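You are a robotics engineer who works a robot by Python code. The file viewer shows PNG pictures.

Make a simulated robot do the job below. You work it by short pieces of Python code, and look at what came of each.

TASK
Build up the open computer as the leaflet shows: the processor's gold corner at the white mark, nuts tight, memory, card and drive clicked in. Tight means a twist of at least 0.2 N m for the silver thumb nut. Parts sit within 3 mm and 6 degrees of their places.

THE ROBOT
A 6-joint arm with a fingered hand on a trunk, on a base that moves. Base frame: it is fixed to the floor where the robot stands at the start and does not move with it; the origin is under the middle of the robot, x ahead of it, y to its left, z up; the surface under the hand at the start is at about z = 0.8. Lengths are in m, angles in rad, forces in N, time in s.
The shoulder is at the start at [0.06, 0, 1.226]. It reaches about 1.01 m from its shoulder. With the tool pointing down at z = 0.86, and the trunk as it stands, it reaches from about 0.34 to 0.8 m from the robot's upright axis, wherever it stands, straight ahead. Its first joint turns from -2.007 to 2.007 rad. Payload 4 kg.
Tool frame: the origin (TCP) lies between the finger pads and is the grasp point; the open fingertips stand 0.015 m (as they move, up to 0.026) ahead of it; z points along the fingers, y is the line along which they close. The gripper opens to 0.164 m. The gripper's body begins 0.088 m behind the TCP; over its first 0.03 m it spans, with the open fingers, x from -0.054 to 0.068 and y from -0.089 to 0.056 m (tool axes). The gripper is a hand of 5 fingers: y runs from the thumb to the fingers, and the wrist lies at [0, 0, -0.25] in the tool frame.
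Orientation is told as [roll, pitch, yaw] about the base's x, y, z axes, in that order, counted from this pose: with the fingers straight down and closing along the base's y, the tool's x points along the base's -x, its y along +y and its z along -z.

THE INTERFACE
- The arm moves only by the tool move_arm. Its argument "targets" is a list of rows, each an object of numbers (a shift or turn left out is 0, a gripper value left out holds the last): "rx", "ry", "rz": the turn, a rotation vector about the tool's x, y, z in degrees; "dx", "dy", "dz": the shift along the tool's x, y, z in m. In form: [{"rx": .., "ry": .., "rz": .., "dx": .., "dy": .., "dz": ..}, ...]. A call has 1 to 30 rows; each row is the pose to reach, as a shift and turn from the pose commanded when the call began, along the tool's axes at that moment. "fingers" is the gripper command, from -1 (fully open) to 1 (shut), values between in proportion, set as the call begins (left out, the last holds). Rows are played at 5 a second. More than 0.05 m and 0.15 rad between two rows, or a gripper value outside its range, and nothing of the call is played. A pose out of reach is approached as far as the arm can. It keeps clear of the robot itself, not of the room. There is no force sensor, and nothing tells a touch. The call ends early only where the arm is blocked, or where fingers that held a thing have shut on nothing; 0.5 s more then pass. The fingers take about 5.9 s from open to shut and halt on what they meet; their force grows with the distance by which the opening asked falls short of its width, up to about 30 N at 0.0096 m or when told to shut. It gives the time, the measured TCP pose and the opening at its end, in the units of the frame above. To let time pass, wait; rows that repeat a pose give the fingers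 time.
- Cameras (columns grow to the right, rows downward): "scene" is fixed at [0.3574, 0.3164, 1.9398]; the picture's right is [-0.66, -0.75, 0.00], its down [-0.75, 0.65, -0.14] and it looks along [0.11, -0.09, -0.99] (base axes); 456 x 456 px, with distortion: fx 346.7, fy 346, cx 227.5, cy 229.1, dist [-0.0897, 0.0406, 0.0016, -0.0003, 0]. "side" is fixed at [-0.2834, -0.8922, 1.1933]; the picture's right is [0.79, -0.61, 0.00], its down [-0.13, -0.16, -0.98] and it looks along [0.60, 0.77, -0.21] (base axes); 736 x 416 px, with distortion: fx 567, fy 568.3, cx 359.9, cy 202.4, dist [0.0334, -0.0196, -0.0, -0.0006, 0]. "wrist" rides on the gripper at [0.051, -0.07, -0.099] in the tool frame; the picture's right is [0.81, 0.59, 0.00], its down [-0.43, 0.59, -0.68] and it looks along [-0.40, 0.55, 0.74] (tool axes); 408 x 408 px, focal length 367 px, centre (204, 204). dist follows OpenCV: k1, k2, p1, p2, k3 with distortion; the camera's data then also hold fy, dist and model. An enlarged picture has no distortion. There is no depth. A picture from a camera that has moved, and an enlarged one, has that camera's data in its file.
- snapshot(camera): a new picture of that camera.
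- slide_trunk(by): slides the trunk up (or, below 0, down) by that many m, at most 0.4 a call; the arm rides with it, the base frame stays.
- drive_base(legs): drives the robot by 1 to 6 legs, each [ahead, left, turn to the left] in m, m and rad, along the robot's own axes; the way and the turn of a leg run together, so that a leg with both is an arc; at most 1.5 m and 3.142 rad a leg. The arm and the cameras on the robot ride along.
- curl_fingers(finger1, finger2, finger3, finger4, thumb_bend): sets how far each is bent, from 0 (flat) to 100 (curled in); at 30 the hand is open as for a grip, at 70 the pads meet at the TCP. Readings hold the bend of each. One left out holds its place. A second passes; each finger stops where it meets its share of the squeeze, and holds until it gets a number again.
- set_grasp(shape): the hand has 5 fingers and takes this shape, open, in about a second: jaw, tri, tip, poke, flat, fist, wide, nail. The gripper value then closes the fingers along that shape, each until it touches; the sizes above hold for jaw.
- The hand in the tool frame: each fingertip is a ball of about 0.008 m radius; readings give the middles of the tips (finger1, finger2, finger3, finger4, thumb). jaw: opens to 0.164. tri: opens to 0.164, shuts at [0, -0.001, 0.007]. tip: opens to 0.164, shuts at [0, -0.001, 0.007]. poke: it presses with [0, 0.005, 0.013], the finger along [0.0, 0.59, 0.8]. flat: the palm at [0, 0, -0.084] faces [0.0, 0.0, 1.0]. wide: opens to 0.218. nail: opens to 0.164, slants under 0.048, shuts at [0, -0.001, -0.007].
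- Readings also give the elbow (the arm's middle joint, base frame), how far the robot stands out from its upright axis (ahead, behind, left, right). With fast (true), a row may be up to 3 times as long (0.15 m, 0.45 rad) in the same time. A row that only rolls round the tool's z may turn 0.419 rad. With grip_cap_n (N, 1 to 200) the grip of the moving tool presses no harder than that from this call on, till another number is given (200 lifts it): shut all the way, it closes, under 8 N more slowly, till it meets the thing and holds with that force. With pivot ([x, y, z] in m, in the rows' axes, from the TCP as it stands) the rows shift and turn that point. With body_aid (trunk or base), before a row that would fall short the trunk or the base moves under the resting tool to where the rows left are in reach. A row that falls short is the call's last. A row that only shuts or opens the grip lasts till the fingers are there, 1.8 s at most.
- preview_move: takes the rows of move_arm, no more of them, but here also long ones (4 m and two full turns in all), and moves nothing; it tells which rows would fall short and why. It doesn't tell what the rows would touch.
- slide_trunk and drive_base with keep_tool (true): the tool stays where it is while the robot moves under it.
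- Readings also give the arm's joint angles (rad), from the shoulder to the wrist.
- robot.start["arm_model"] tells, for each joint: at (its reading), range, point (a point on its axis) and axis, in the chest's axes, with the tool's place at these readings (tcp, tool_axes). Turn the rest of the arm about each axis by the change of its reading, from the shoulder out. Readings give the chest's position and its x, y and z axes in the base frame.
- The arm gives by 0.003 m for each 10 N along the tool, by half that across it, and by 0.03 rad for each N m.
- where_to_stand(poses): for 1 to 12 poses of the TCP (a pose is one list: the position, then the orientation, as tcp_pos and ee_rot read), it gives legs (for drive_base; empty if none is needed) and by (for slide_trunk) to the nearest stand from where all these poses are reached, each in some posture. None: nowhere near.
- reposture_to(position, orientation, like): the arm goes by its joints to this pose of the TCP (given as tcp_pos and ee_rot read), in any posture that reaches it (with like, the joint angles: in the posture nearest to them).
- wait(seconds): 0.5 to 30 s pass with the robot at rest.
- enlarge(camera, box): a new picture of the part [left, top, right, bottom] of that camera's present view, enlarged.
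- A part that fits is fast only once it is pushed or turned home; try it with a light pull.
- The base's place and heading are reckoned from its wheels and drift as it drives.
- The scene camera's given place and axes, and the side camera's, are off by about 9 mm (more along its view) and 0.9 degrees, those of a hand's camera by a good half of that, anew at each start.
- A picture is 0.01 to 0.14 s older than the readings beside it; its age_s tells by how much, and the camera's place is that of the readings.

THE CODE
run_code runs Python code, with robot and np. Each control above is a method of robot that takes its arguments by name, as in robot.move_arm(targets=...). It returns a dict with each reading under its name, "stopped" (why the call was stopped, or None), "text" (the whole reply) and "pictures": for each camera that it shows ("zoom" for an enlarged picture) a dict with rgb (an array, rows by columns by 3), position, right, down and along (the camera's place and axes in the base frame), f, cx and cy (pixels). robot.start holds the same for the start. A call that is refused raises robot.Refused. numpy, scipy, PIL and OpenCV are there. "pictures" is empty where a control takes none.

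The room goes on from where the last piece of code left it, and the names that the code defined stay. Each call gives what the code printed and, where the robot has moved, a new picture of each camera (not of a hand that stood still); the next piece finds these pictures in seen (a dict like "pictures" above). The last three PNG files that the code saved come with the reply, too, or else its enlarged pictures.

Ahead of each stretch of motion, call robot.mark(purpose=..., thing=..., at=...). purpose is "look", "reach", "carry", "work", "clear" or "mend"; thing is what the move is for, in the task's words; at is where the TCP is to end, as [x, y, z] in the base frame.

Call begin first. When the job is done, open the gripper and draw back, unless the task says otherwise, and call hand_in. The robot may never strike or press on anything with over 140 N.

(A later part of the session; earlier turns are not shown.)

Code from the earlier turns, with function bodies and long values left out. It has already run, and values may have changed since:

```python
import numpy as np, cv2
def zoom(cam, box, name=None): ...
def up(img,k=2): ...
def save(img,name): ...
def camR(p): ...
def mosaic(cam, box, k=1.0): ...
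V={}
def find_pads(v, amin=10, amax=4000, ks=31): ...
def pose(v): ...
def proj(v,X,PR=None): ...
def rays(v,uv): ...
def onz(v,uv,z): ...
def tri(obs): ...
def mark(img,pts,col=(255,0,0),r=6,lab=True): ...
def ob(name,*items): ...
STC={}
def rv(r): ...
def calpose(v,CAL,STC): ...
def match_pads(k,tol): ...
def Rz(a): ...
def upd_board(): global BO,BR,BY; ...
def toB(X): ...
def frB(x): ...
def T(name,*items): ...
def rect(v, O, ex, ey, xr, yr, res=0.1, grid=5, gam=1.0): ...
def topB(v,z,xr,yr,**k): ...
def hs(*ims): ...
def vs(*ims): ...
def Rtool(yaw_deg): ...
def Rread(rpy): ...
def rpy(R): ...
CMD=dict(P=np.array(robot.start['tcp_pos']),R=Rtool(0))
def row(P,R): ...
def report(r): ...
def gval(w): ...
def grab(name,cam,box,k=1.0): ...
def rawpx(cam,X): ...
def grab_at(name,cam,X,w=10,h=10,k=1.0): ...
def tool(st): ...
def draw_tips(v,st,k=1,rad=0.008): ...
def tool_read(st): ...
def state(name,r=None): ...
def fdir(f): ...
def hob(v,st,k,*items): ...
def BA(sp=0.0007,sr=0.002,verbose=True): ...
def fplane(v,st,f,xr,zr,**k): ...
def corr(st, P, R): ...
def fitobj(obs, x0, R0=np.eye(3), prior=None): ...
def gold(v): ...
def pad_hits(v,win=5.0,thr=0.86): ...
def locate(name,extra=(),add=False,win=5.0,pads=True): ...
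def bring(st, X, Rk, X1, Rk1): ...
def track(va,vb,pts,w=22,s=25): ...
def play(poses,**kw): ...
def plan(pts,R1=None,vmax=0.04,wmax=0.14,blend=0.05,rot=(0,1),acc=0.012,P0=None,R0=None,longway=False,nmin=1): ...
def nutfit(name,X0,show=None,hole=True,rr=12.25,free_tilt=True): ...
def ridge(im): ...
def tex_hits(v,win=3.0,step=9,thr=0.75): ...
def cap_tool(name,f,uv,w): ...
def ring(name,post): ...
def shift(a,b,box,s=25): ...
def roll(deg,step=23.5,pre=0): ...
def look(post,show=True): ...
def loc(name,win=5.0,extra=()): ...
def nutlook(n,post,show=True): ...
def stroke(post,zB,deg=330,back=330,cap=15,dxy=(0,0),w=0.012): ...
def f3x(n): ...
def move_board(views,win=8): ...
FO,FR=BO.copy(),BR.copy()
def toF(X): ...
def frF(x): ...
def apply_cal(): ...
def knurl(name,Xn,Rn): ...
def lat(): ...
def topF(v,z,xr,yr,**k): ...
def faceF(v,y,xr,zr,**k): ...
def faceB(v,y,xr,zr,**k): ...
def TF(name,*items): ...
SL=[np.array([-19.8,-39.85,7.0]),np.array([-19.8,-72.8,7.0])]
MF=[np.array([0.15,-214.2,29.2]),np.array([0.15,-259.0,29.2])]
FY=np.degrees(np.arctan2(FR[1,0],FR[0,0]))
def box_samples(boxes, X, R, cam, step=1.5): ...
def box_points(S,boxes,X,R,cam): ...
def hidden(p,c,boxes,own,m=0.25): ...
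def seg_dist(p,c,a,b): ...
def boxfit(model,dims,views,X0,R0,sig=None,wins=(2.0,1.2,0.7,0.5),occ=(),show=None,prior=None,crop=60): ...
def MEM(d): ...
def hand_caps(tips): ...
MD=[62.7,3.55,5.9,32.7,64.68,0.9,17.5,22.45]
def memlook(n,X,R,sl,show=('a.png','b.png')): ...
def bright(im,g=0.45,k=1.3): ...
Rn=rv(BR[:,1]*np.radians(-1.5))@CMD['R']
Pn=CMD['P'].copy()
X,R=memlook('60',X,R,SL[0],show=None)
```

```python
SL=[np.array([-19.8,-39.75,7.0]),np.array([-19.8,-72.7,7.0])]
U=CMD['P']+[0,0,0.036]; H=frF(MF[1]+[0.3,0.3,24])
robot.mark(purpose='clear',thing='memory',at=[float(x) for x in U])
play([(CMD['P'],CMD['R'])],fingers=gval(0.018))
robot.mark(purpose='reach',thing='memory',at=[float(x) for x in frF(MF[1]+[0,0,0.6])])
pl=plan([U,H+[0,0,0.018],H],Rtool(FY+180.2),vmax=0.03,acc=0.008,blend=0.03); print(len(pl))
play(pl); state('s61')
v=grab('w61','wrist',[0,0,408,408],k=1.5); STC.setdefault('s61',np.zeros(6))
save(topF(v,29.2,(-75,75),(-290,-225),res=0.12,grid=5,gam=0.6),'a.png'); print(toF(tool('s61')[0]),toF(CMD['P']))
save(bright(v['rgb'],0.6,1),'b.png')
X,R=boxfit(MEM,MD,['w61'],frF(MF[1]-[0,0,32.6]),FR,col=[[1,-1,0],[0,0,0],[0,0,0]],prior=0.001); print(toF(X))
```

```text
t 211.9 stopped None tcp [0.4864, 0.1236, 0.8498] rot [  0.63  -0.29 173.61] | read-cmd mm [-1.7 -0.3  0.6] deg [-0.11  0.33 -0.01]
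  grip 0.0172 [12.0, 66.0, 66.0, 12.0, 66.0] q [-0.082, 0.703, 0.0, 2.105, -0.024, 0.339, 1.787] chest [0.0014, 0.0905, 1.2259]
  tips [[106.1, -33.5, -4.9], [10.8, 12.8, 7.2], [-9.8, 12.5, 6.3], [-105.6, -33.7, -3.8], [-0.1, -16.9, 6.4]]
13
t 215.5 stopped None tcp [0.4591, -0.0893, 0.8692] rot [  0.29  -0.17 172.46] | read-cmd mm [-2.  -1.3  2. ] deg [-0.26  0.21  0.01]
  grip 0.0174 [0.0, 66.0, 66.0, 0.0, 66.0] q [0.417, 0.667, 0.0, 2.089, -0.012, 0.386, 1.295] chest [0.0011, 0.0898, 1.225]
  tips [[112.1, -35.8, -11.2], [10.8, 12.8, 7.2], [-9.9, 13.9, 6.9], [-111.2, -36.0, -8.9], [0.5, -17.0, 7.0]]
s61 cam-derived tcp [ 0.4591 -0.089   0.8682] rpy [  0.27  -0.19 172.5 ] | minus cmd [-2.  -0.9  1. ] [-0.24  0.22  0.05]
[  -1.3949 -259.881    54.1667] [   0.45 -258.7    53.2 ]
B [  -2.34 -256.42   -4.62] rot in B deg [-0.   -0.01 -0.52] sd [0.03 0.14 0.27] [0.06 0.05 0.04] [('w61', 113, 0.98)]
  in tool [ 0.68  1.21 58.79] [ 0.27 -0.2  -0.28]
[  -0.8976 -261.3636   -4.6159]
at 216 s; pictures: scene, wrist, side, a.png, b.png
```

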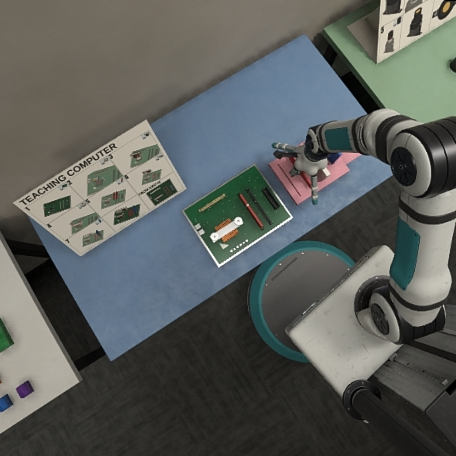

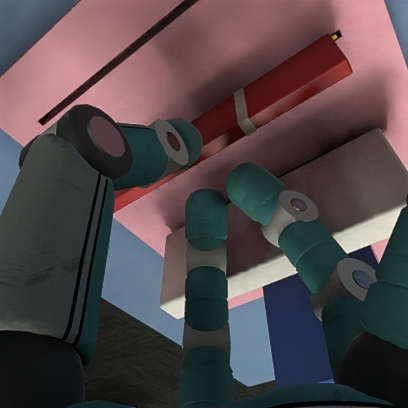

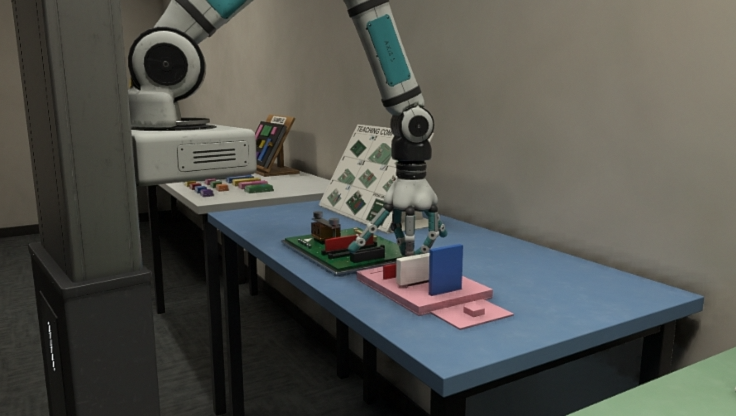

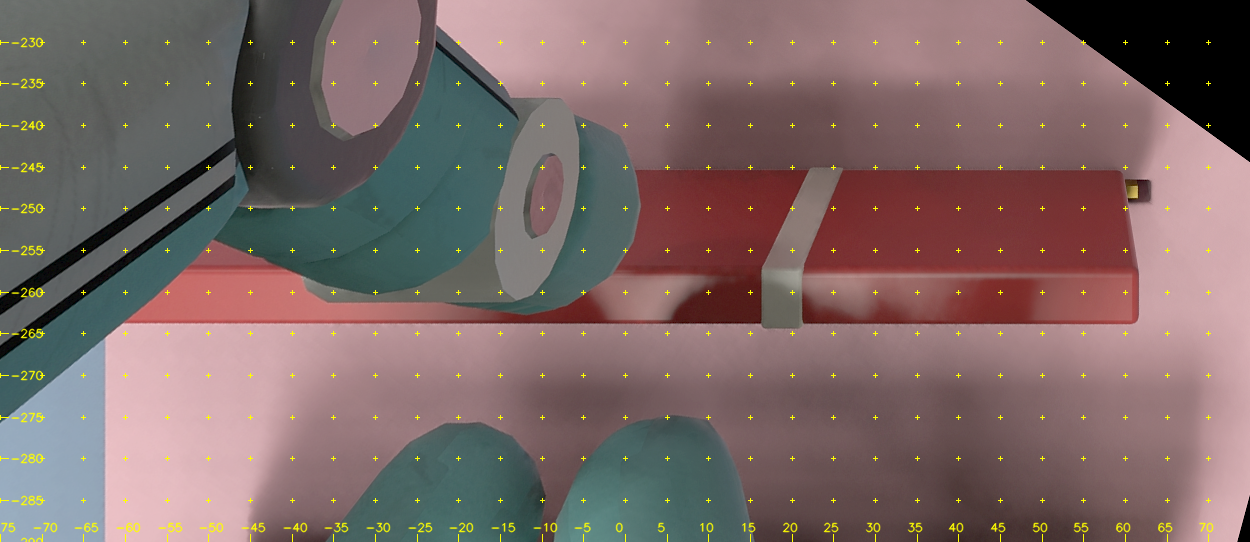

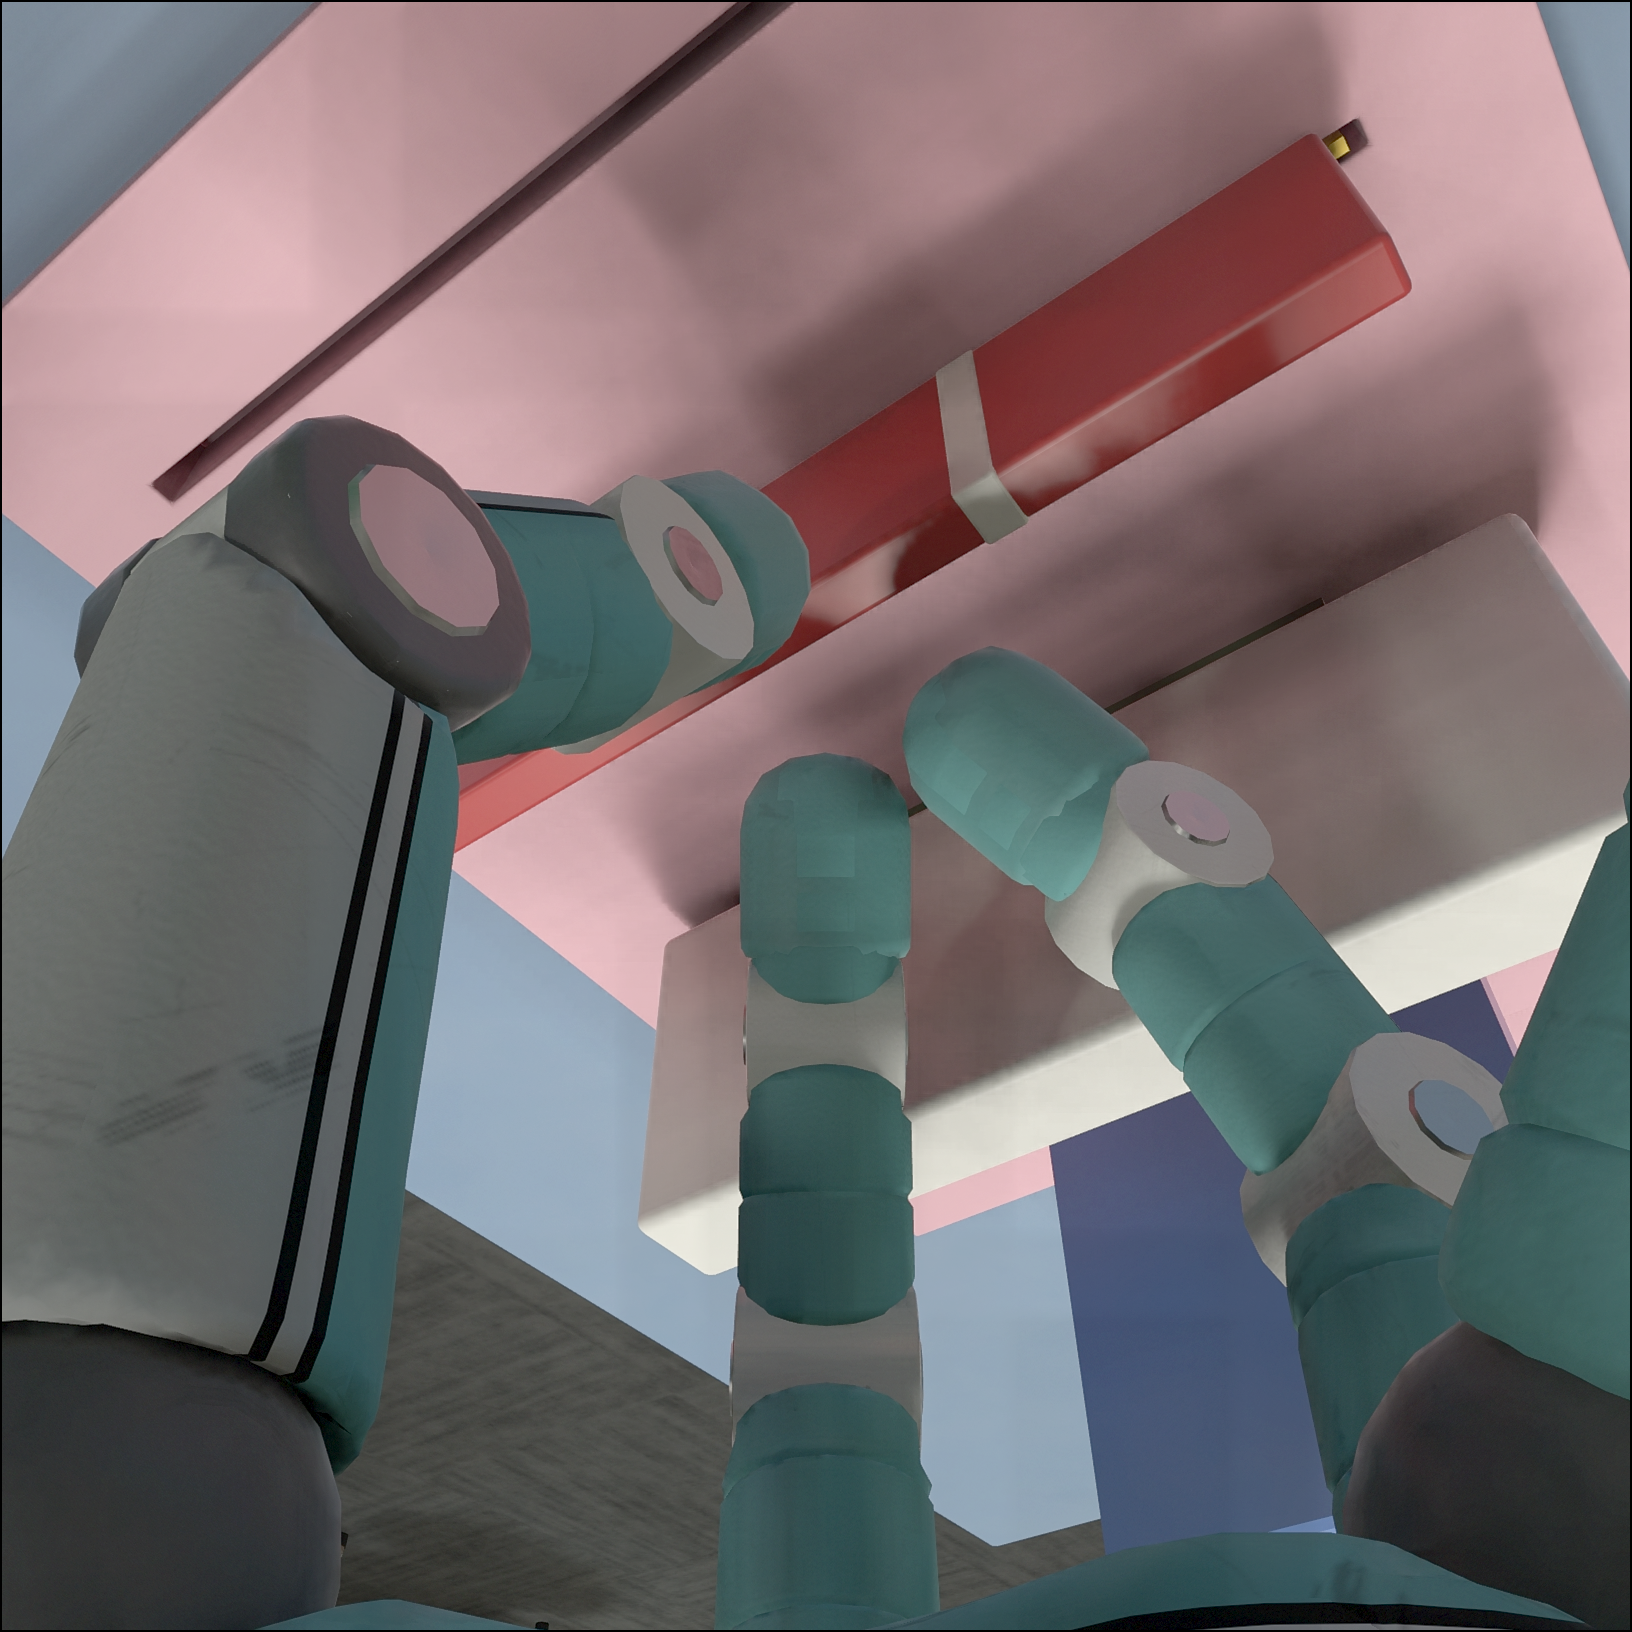

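```python
G=frF([0.7,-259.2,29.6])
play(plan([G],vmax=0.010,acc=0.004))
play([(CMD['P'],CMD['R'])],fingers=1.0,grip_cap_n=24); state('s62')
v=grab('w62','wrist',[0,0,408,408],k=1.5); STC.setdefault('s62',np.zeros(6))
X,R=boxfit(MEM,MD,['w62'],frF(MF[1]-[0,0,32.6]),FR,col=[[1,-1,0],[0,0,0],[0,0,0]],prior=0.01,show=['a.png'],crop=200)
v=grab_at('si62','side',frF([0,-270,30])); save(up((255*(v['rgb']/255.)**0.6).astype(np.uint8),2),'b.png')
```

```text
t 216.8 stopped None tcp [0.4615, -0.0894, 0.8434] rot [  0.29  -0.17 172.46] | read-cmd mm [ 0.2 -0.8 -0.2] deg [-0.26  0.21  0.01]
  grip 0.0174 [0.0, 66.0, 66.0, 0.0, 66.0] q [0.417, 0.73, 0.0, 2.068, -0.014, 0.344, 1.295] chest [0.0012, 0.0898, 1.225]
  tips [[112.1, -35.8, -11.2], [10.8, 12.8, 7.2], [-9.9, 13.9, 6.9], [-111.2, -36.0, -8.9], [0.5, -17.0, 7.0]]
t 218.3 stopped None tcp [0.4615, -0.0896, 0.8433] rot [  0.29  -0.17 172.46] | read-cmd mm [ 0.2 -1.  -0.3] deg [-0.26  0.21  0.01]
  grip 0.0065 [15.0, 70.0, 70.0, 14.0, 68.0] q [0.417, 0.73, 0.0, 2.068, -0.016, 0.344, 1.297] chest [0.0012, 0.0897, 1.225]
  tips [[103.2, -32.8, -1.8], [5.9, 8.4, 6.8], [-6.0, 7.4, 6.2], [-102.5, -33.2, -1.8], [0.7, -8.5, 5.1]]
s62 cam-derived tcp [ 0.4591 -0.0904  0.844 ] rpy [  0.29  -0.21 172.54] | minus cmd [-2.2 -1.9  0.3] [-0.26  0.25  0.09]
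B [  -2.02 -257.01   -4.35] rot in B deg [-0.12  0.24 -0.54] sd [0.06 0.52 1.11] [0.58 0.15 0.11] [('w62', 99, 0.99)]
  in tool [ 0.75  0.43 34.27] [ 0.17  0.02 -0.34]
at 218 s; pictures: scene, wrist, side, a.png, b.png
```

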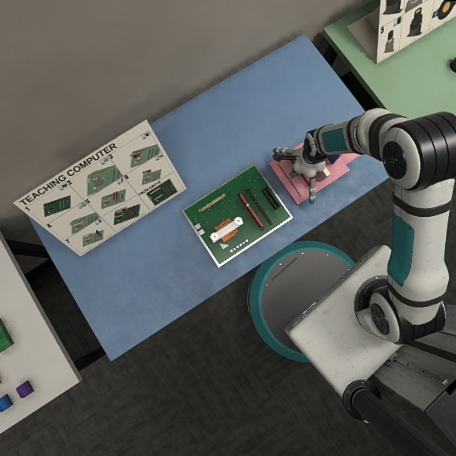

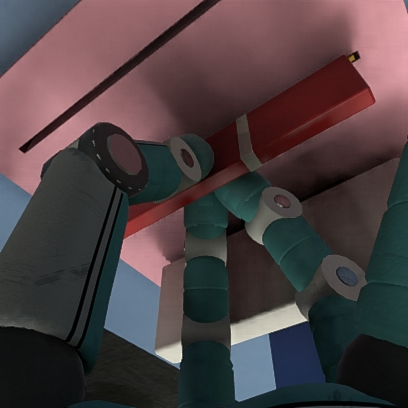

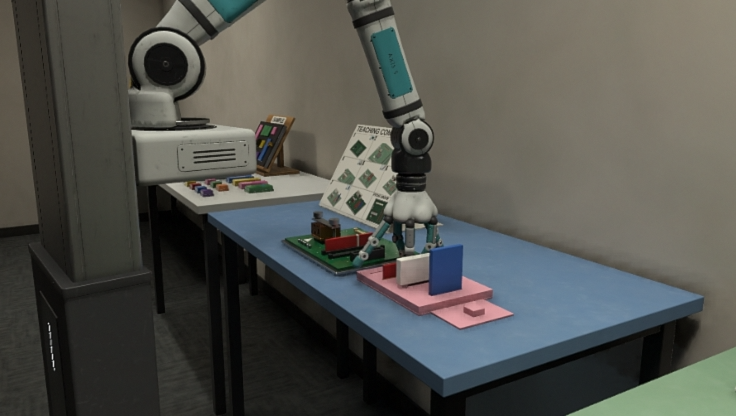

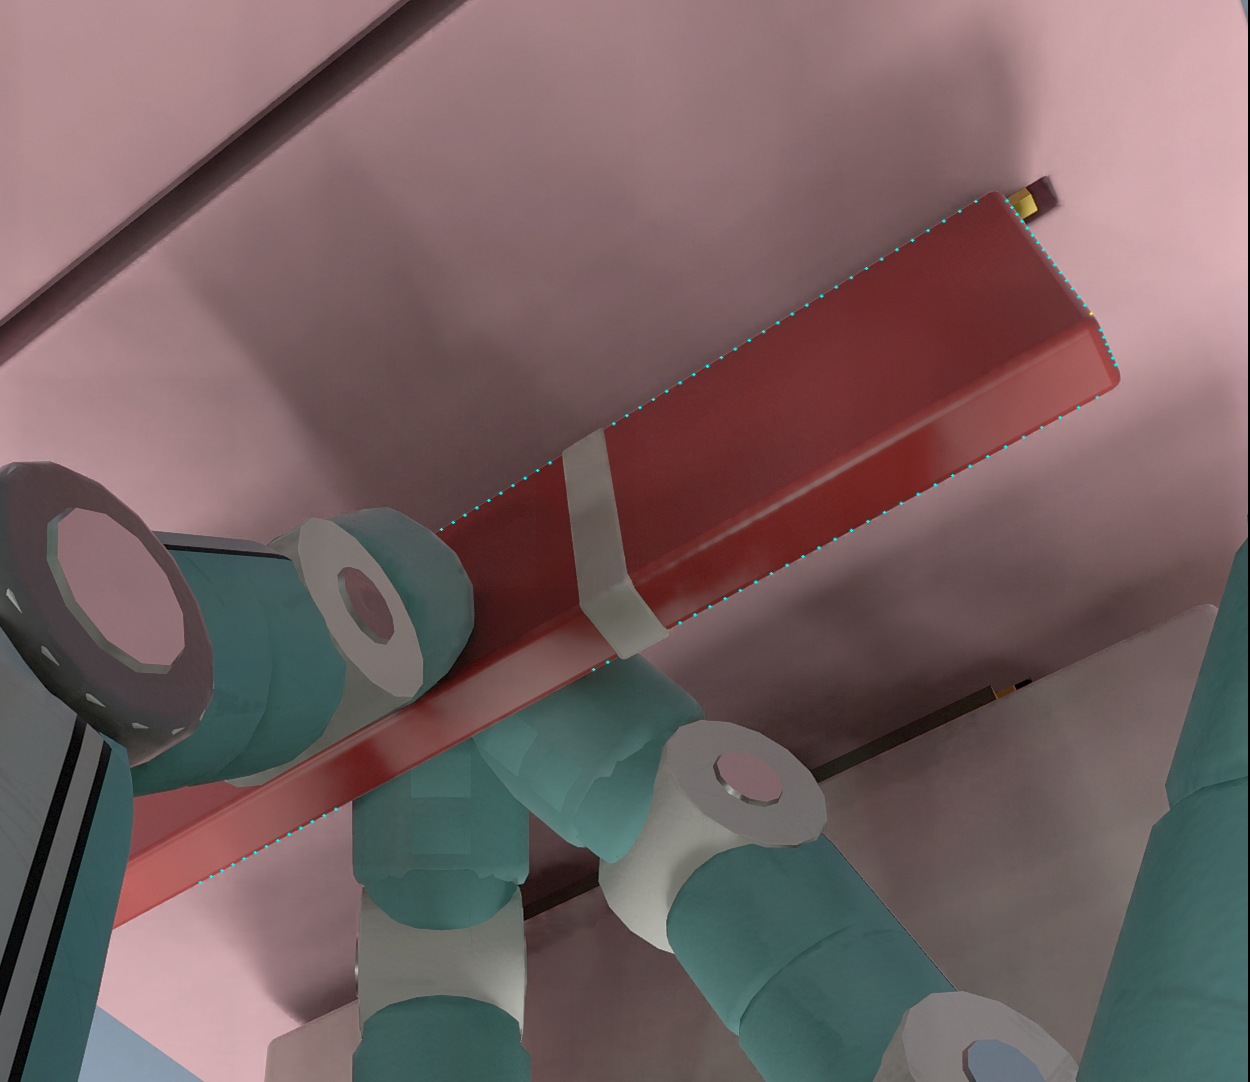

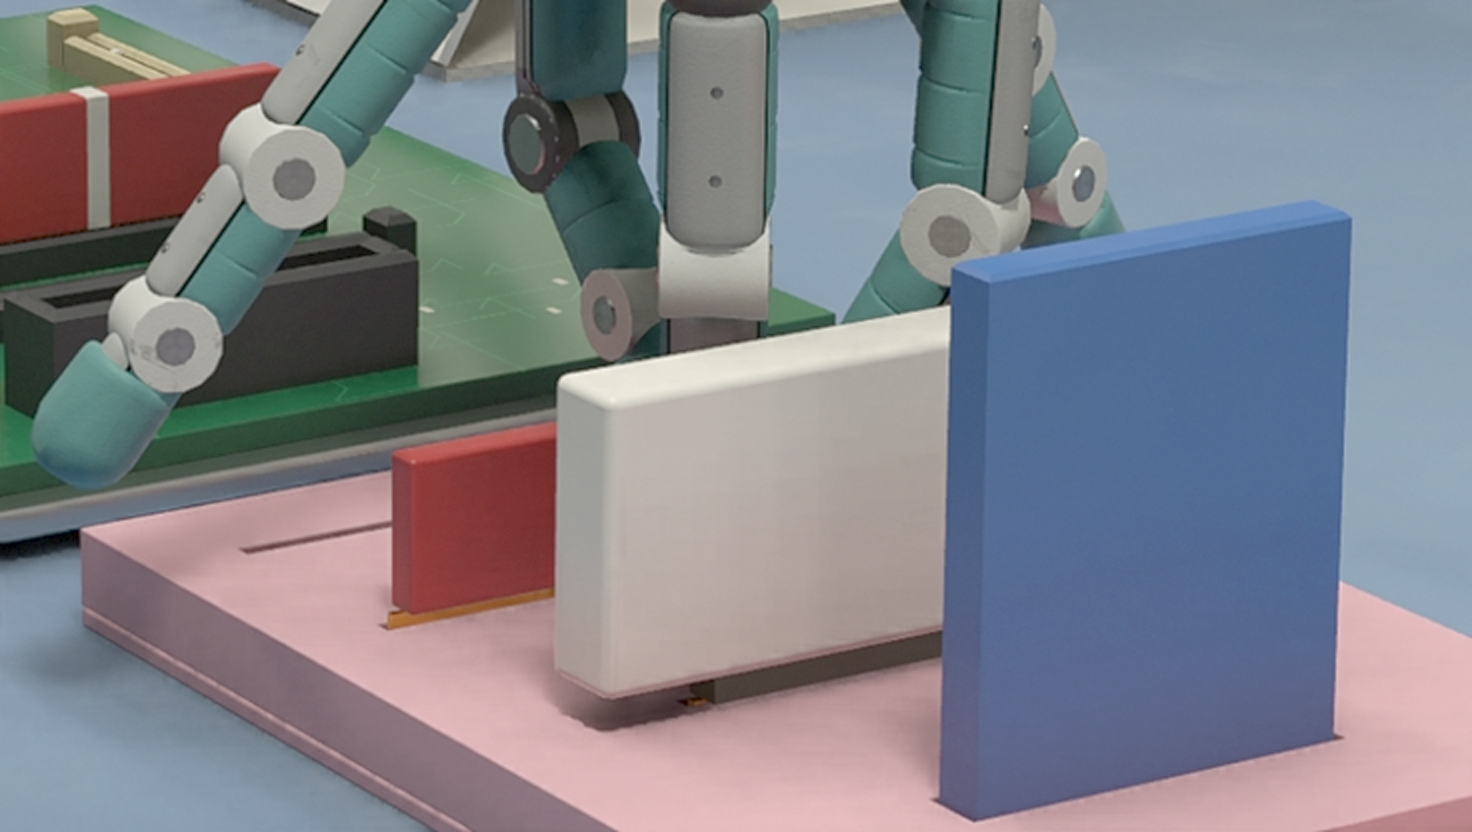

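```python
H=frB(SL[1]+[-0.3,-1.0,42.5])
robot.mark(purpose='carry',thing='memory',at=[float(x) for x in frB(SL[1]+[0,-1,32])])
pl=plan([CMD['P']+[0,0,0.048],frB(SL[1]+[-0.3,-1.0,71]),H],Rtool(np.degrees(BY)+180.8),vmax=0.03,acc=0.007,blend=0.026); print(len(pl))
play(pl); state('s63')
v=grab('w63','wrist',[0,0,408,408],k=1.5); loc('w63'); t,Rt=tool('s63')
X,R=memlook('63',t+Rt@np.array([0.3,-1,31.8])*1e-3,BR@rv(np.radians([0,1.2,0])),SL[1],show=('a.png','b.png','c.png'))
```

```text
13
t 221.9 stopped None tcp [0.4629, 0.0937, 0.8646] rot [  0.23  -0.34 173.49] | read-cmd mm [-2.   0.7  1.1] deg [-0.19  0.37 -0.05]
  grip 0.006 [27.0, 69.0, 70.0, 16.0, 68.0] q [-0.007, 0.635, 0.0, 2.19, -0.002, 0.321, 1.693] chest [0.0012, 0.0904, 1.2255]
  tips [[89.1, -29.4, 5.3], [5.9, 8.4, 6.8], [-5.0, 7.5, 6.0], [-100.5, -32.9, -0.3], [-0.1, -8.9, 6.3]]
s63 cam-derived tcp [0.463  0.0923 0.863 ] rpy [  0.06  -0.34 173.54] | minus cmd [-1.8 -0.7 -0.5] [-0.02  0.35  0.  ]
w63 2 pads, res px [0.1 0.1]
  tool [0.4643 0.0933 0.8634] B [-20.66 -73.45  49.35] rpy [  0.06  -0.34 173.51] true-cmd [-0.53  0.31 -0.15] sd [0.13 0.12 0.32 2.   1.97 1.02]
w63 2 pads, res px [0.3 0.1 0.3 0.2 0.2 0.  0.1 0.2]
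  tool [0.4644 0.0933 0.8634] B [-20.63 -73.44  49.34] rpy [  0.06  -0.35 173.52] true-cmd [-0.5   0.32 -0.16] sd [0.08 0.09 0.06 1.45 1.37 0.56]
w63 2 pads, res px [0.1 0.1]
  tool [0.4643 0.0933 0.8634] B [-20.66 -73.45  49.36] rpy [  0.06  -0.34 173.51] true-cmd [-0.53  0.31 -0.14] sd [0.13 0.12 0.32 2.   1.97 1.02]
w63 2 pads, res px [0.3 0.1 0.3 0.2 0.1 0.1 0.1 0.2]
  tool [0.4644 0.0933 0.8634] B [-20.64 -73.45  49.34] rpy [  0.05  -0.35 173.52] true-cmd [-0.5   0.32 -0.16] sd [0.08 0.09 0.06 1.45 1.37 0.56]
B [-20.27 -73.02  17.09] rot in B deg [-0.91  0.55  1.2 ] sd [0.02 0.04 0.02] [0.09 0.03 0.04] [('w63', 159, 0.86), ('si63', 244, 0.72)]
  in tool [ 0.57 -0.45 32.24] [-0.86  0.2   0.42]
  ends [-0.45 -1.68 17.72] [-0.49  1.04 16.47]
at 222 s; pictures: scene, wrist, side, a.png, b.png
```

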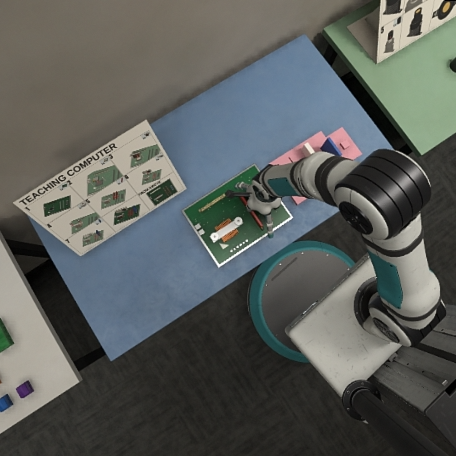

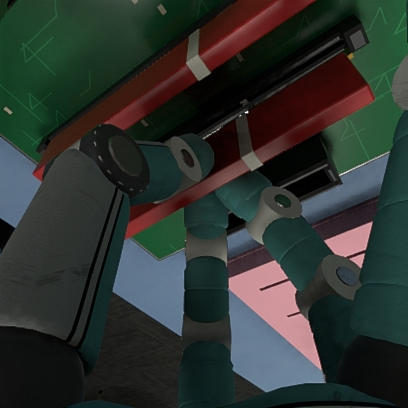

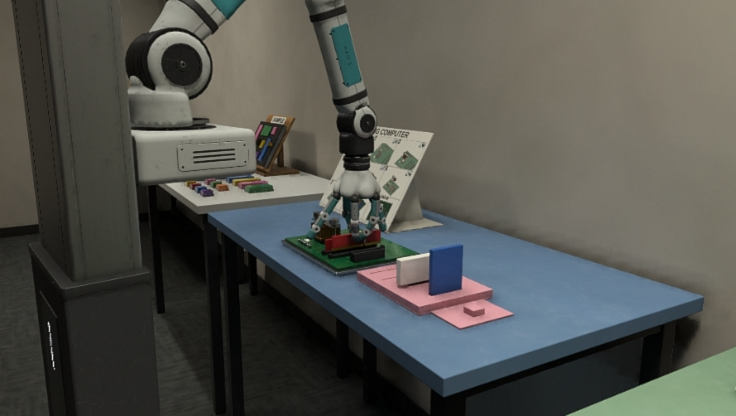

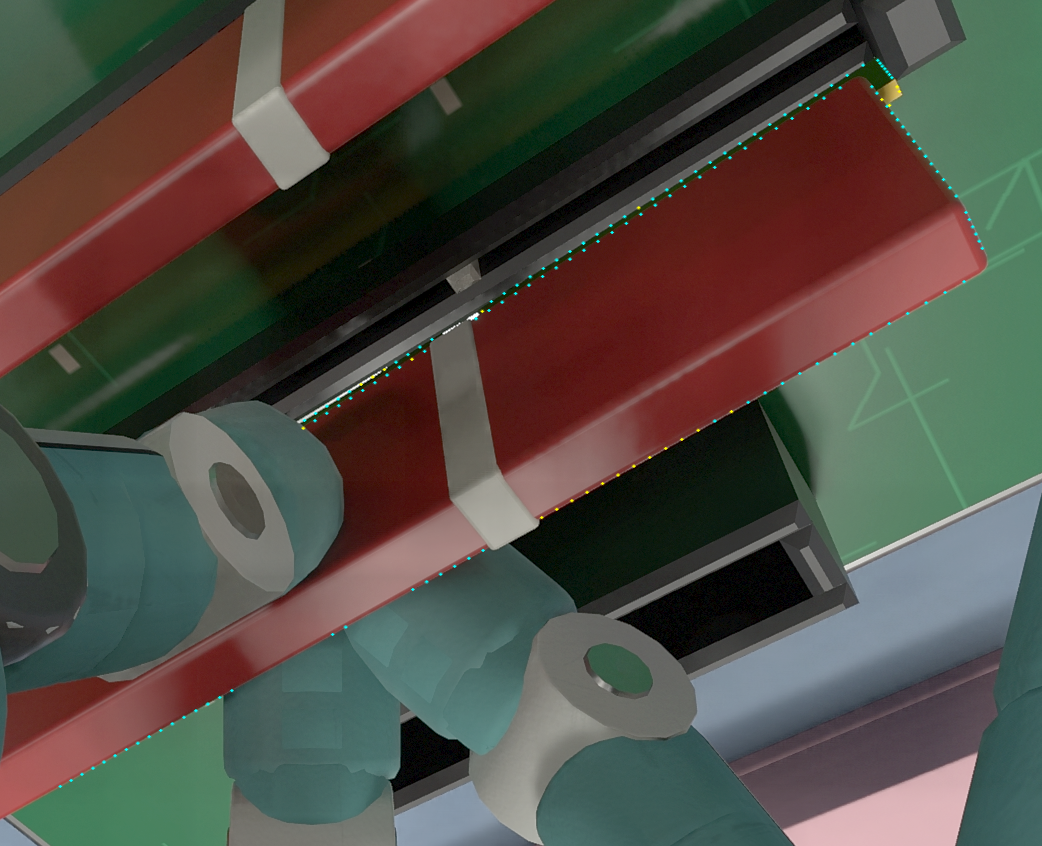

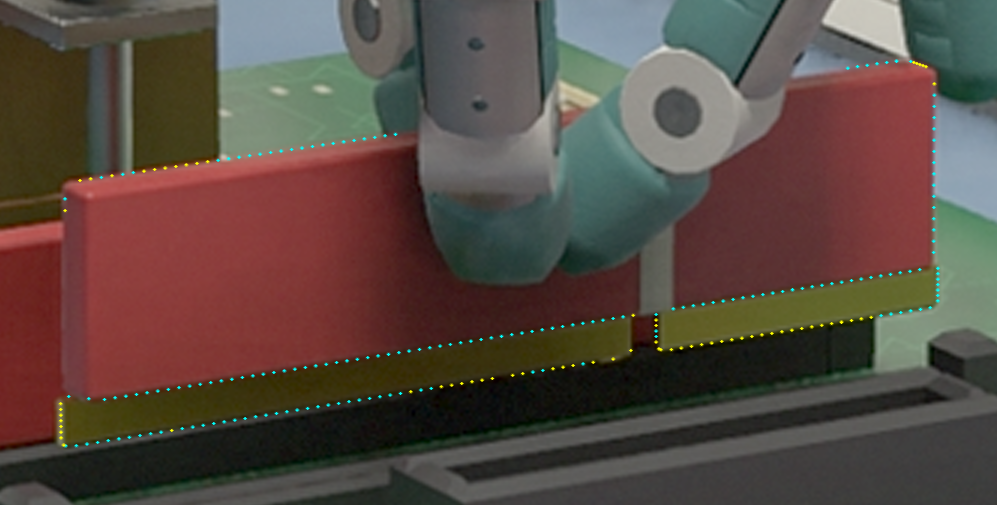

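```python
Pn,Rn=bring('s63',X,R,frB([SL[1][0],SL[1][1]+0.15,8.6]),BR@rv(np.radians([0.3,0,-0.1])))
print(np.round(toB(Pn),2),rpy(Rn))
play(plan([Pn+[0,0,0.004],Pn],Rn,vmax=0.003,acc=0.002,rot=(0,0.55),blend=0.002)); state('s64')
X,R=memlook('64',frB([SL[1][0],SL[1][1],8.6]),BR,SL[1],show=('a.png','b.png'))
save(bright(topB(V['w64'],6.6,(-25,55),(-80,-64),res=0.05,grid=2),0.45,1.4),'c.png'); print(toB(V['w64']['P']))
```

```text
[-19.95 -73.9   40.98] [ -1.2096   0.5434 172.2263]
t 223.1 stopped None tcp [0.4625, 0.0922, 0.8562] rot [ -1.03   0.46 172.17] | read-cmd mm [-2.5 -0.6  1.2] deg [-0.17  0.11 -0.05]
  grip 0.0061 [27.0, 69.0, 70.0, 16.0, 68.0] q [0.007, 0.653, 0.0, 2.194, 0.066, 0.284, 1.635] chest [0.0009, 0.0904, 1.2256]
  tips [[89.1, -29.4, 5.3], [5.9, 8.4, 6.8], [-5.0, 7.5, 6.0], [-100.5, -32.9, -0.3], [-0.1, -8.9, 6.3]]
s64 cam-derived tcp [0.4633 0.0925 0.8544] rpy [ -1.05   0.42 172.16] | minus cmd [-1.7 -0.3 -0.7] [-0.14  0.14 -0.07]
w64 2 pads, res px [0.1 0.1]
  tool [0.4642 0.0922 0.8556] B [-20.69 -74.59  41.6 ] rpy [ -1.05   0.42 172.18] true-cmd [-0.82 -0.59  0.62] sd [0.28 0.18 0.47 1.96 1.99 1.56]
w64 2 pads, res px [0.4 0.1 0.6 0.3 0.1 0.1 0.1 0.1 0.2]
  tool [0.4643 0.0923 0.8558] B [-20.55 -74.49  41.8 ] rpy [ -1.08   0.4  172.24] true-cmd [-0.67 -0.51  0.81] sd [0.09 0.1  0.06 1.59 1.41 0.87]
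B [-19.51 -73.43   9.67] rot in B deg [ 0.39 -0.95  0.04] sd [0.02 0.04 0.02] [0.09 0.03 0.03] [('w64', 157, 0.82), ('si64', 202, 0.76)]
  in tool [ 0.81 -0.46 32.15] [-0.69 -0.54  0.55]
  ends [ 0.3  -0.78  8.59] [ 0.28 -0.69 10.74]
[ 31.0756  -4.0682 148.2908]
at 223 s; pictures: scene, wrist, side, a.png, b.png, c.png
```

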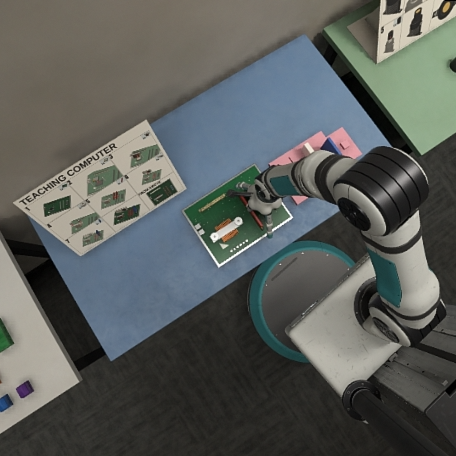

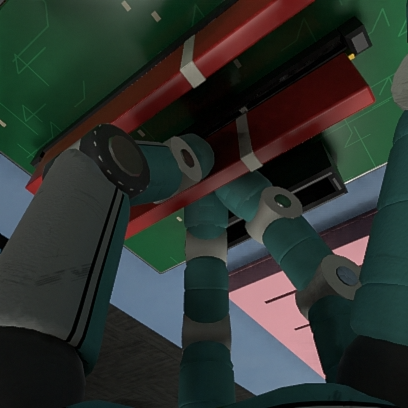

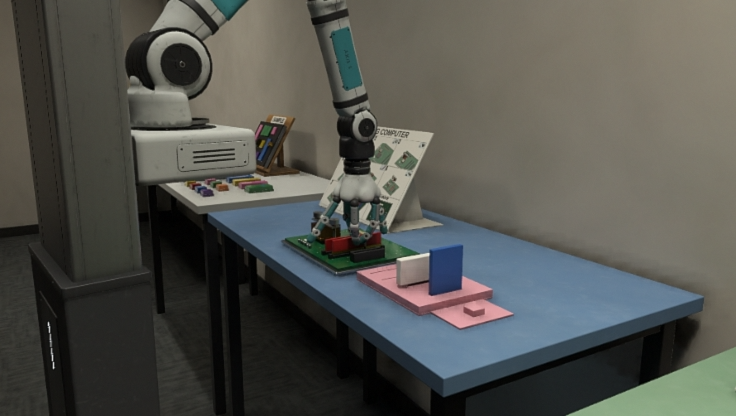

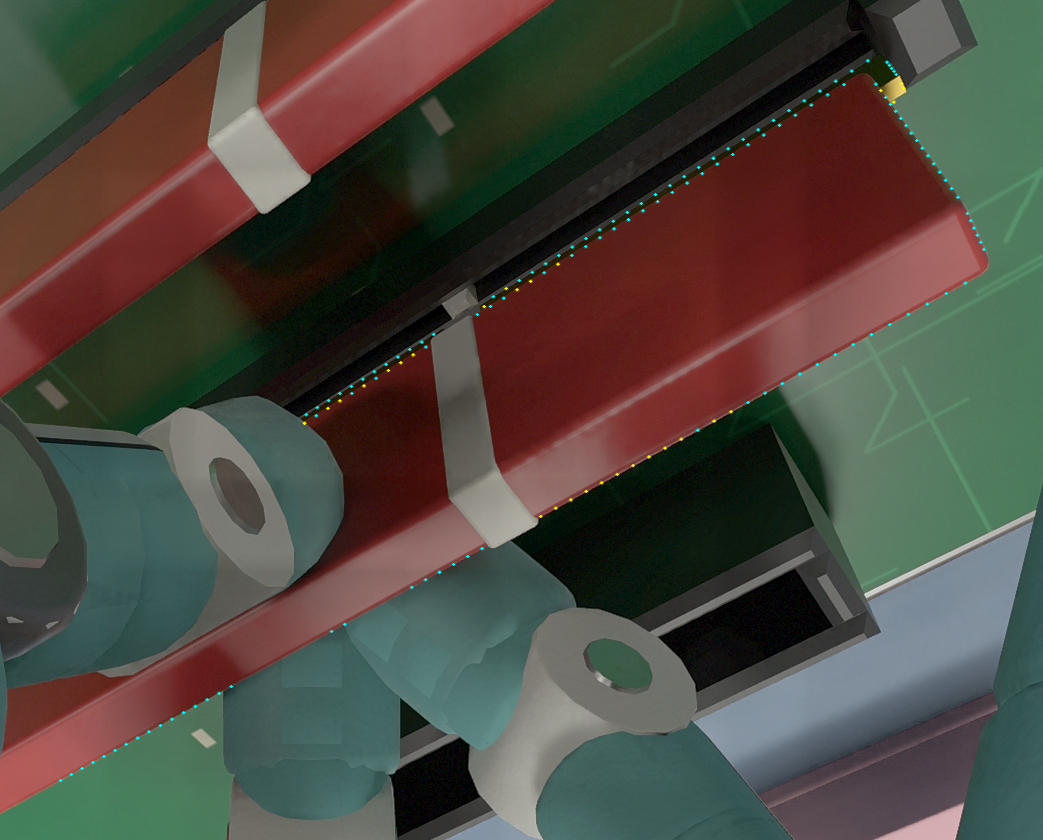

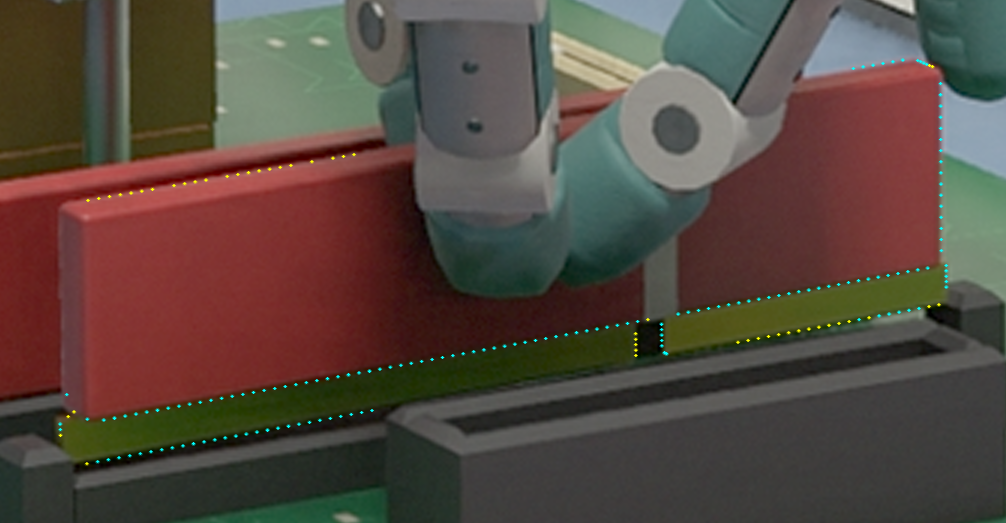

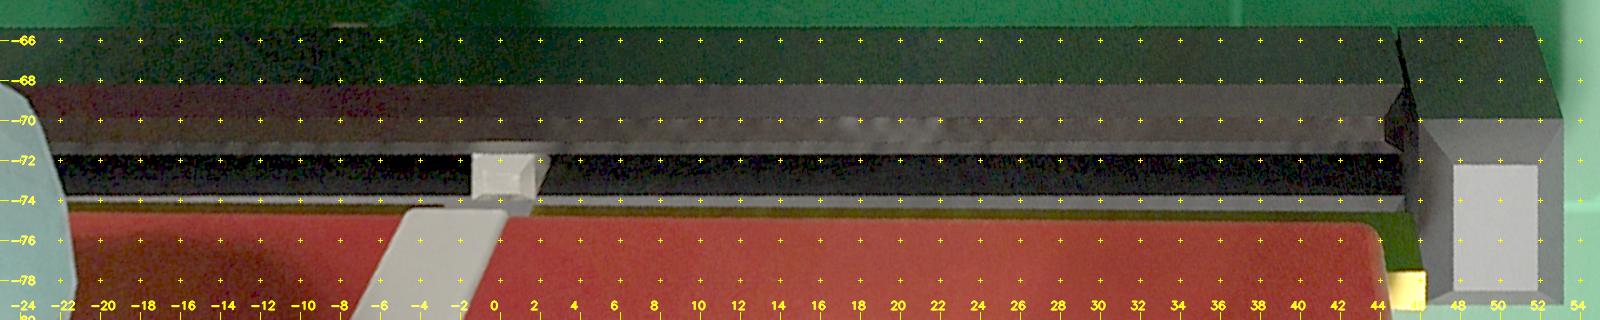

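```python
P1=CMD['P']+BR@np.array([-0.5,0.9,0])*1e-3; Pn=P1+[0,0,-0.008]
robot.mark(purpose='work',thing='memory',at=[float(x) for x in Pn])
play([(P1,CMD['R'])]+plan([Pn],P0=P1,vmax=0.0025,acc=0.0012),fingers=1.0,grip_cap_n=30); state('s65')
X,R=memlook('65',frB([SL[1][0],SL[1][1],6.0]),BR,SL[1],show=('a.png','b.png'))
save(bright(topB(V['w65'],6.6,(-25,55),(-80,-64),res=0.05,grid=2),0.45,1.4),'c.png')
```

```text
t 224.7 stopped None tcp [0.4645, 0.092, 0.8511] rot [ -1.15   0.63 172.29] | read-cmd mm [-0.1 -1.8  4.1] deg [-0.07 -0.08  0.06]
  grip 0.0066 [27.0, 70.0, 70.0, 16.0, 68.0] q [0.005, 0.667, 0.0, 2.19, 0.066, 0.272, 1.635] chest [0.0006, 0.0911, 1.2262]
  tips [[89.1, -29.4, 5.3], [5.8, 6.9, 5.7], [-4.7, 6.7, 6.5], [-100.5, -32.9, -0.3], [0.2, -9.2, 5.2]]
s65 cam-derived tcp [0.4627 0.092  0.8503] rpy [ -1.09   0.57 172.31] | minus cmd [-1.9 -1.7  3.3] [-0.12 -0.01  0.08]
w65 3 pads, res px [0.4 0.2 0.3]
  tool [0.4642 0.0929 0.8512] B [-20.78 -73.87  37.19] rpy [ -1.09   0.57 172.21] true-cmd [-0.44 -0.82  4.2 ] sd [0.1  0.07 0.25 1.95 1.97 1.01]
w65 3 pads, res px [0.6 0.5 0.1 0.3 0.2 0.2 0.1 0.  0.1 0.2]
  tool [0.4642 0.0929 0.8513] B [-20.72 -73.87  37.23] rpy [ -1.13   0.54 172.23] true-cmd [-0.38 -0.83  4.24] sd [0.05 0.06 0.06 1.29 1.12 0.52]
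B [-19.54 -72.28   6.11] rot in B deg [ 1.11 -1.1   0.36] sd [0.03 0.04 0.02] [0.09 0.03 0.03] [('w65', 115, 0.92), ('si65', 117, 0.93)]
  in tool [ 0.88 -0.99 31.15] [-0.02 -0.55  0.88]
  ends [0.27 0.01 4.86] [0.25 0.82 7.36]
at 225 s; pictures: scene, wrist, side, a.png, b.png, c.png
```

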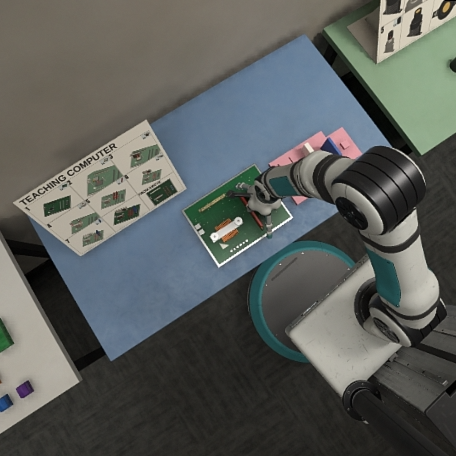

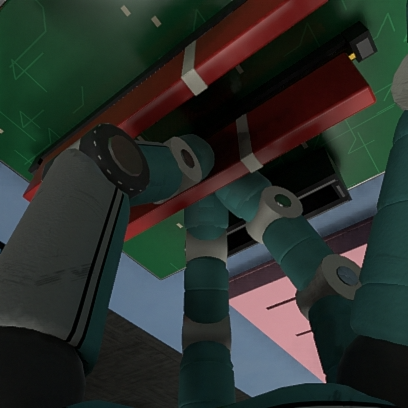

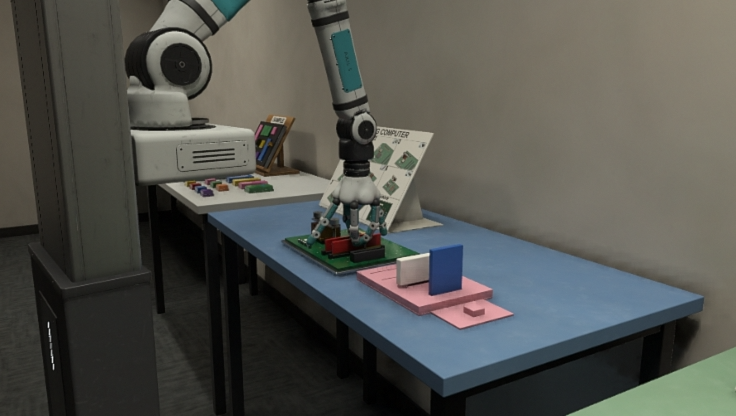

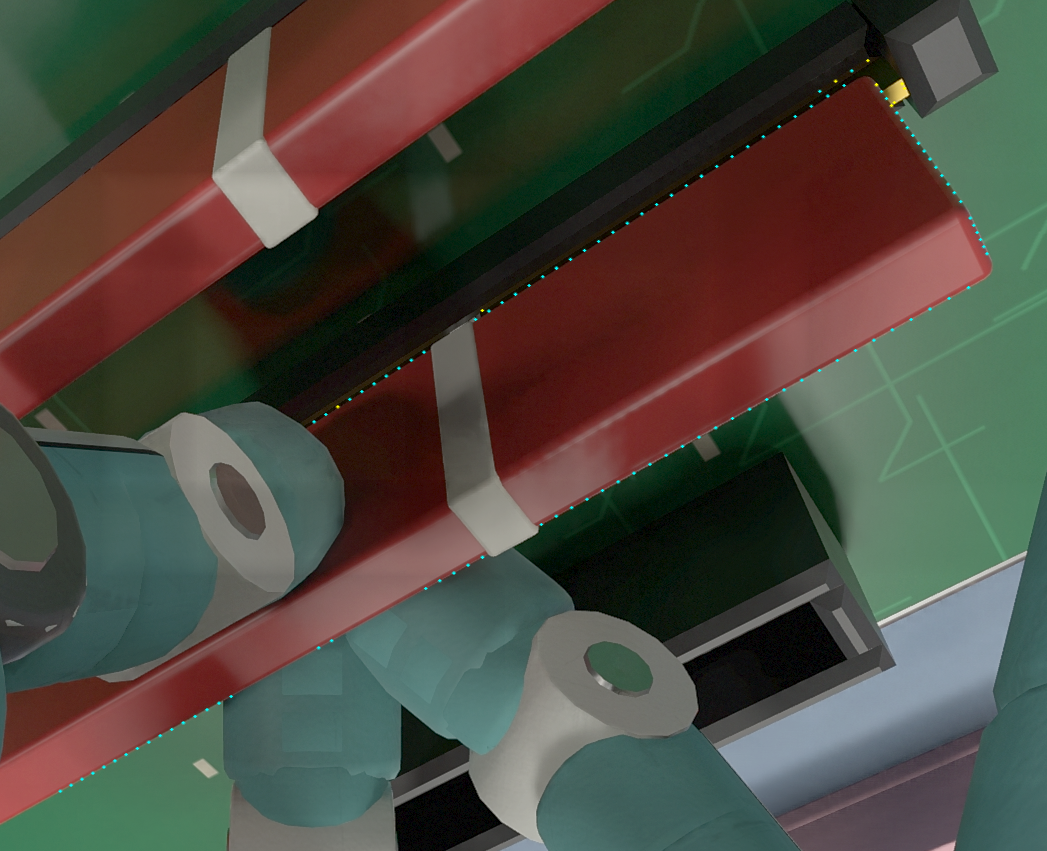

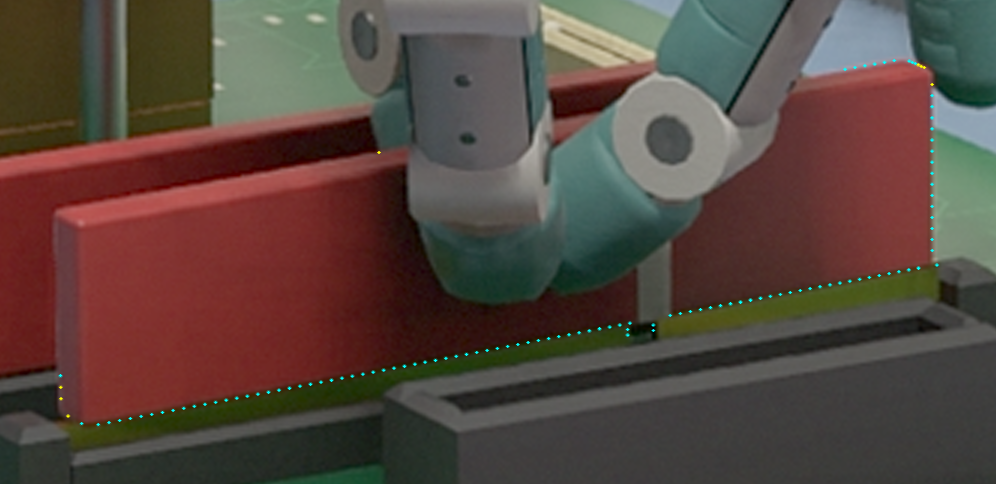

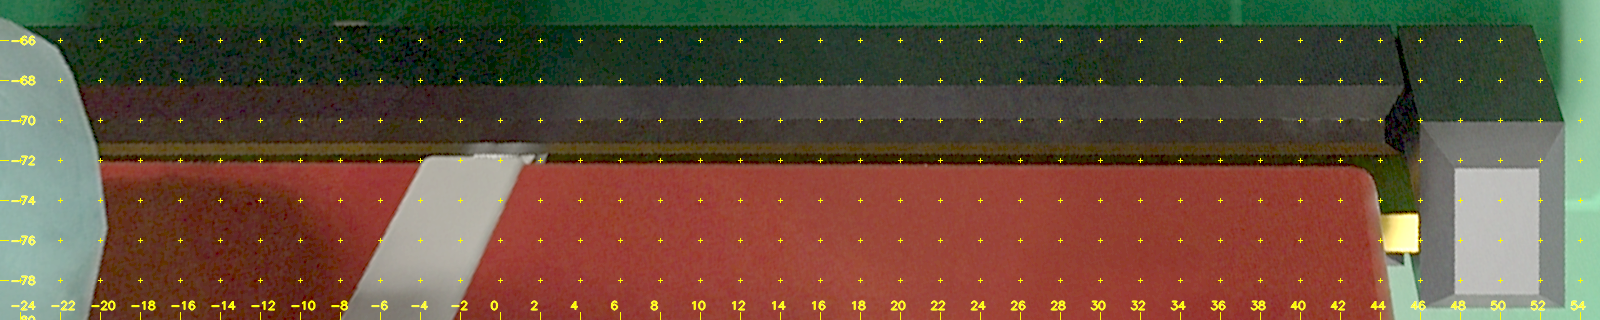

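```python
Pn=CMD['P']+BR@np.array([0.4,-0.3,-9.2])*1e-3; Rn=rv(BR@np.radians([0,0.9,-0.4]))@CMD['R']
robot.mark(purpose='work',thing='memory',at=[float(x) for x in Pn])
play(plan([Pn],Rn,vmax=0.002,acc=0.002,rot=(0,0.4))); state('s66')
X,R=memlook('66',frB([SL[1][0],SL[1][1],2.2]),BR,SL[1],show=('a.png','b.png'))
```

```text
t 225.9 stopped None tcp [0.4639, 0.0918, 0.8473] rot [ -1.2   -0.29 171.77] | read-cmd mm [-1.1 -1.6  9.5] deg [-0.01 -0.07 -0.05]
  grip 0.0072 [27.0, 70.0, 70.0, 16.0, 68.0] q [0.007, 0.688, 0.0, 2.169, 0.08, 0.286, 1.63] chest [0.0002, 0.0899, 1.2272]
  tips [[89.1, -29.4, 5.3], [5.8, 6.9, 5.7], [-5.1, 8.2, 5.0], [-100.5, -32.9, -0.3], [0.2, -9.2, 5.2]]
s66 cam-derived tcp [0.4639 0.0912 0.8461] rpy [ -1.16  -0.3  171.79] | minus cmd [-1.1 -2.2  8.2] [-0.04 -0.05 -0.04]
w66 4 pads, res px [0.1 0.4 0.2 0.3]
  tool [0.4649 0.0931 0.8465] B [-20.03 -73.65  32.43] rpy [ -1.19  -0.3  171.76] true-cmd [-0.02 -0.35  8.65] sd [0.08 0.06 0.15 1.86 1.51 0.82]
w66 4 pads, res px [0.4 0.8 0.1 0.5 1.  0.1 0.  0.4 0.2 0.5]
  tool [0.465  0.0931 0.8466] B [-19.94 -73.63  32.6 ] rpy [ -1.29  -0.31 171.74] true-cmd [ 0.07 -0.34  8.81] sd [0.05 0.06 0.06 1.42 1.15 0.56]
B [-19.7  -72.39   2.67] rot in B deg [ 0.32  0.33 -0.  ] sd [0.03 0.06 0.05] [0.13 0.06 0.05] [('w66', 114, 0.94), ('si66', 65, 0.85)]
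  in tool [ 0.38 -0.57 29.94] [-0.98  0.04  0.99]
  ends [0.1  0.32 3.04] [0.1  0.31 2.3 ]
at 226 s; pictures: scene, wrist, side, a.png, b.png
```

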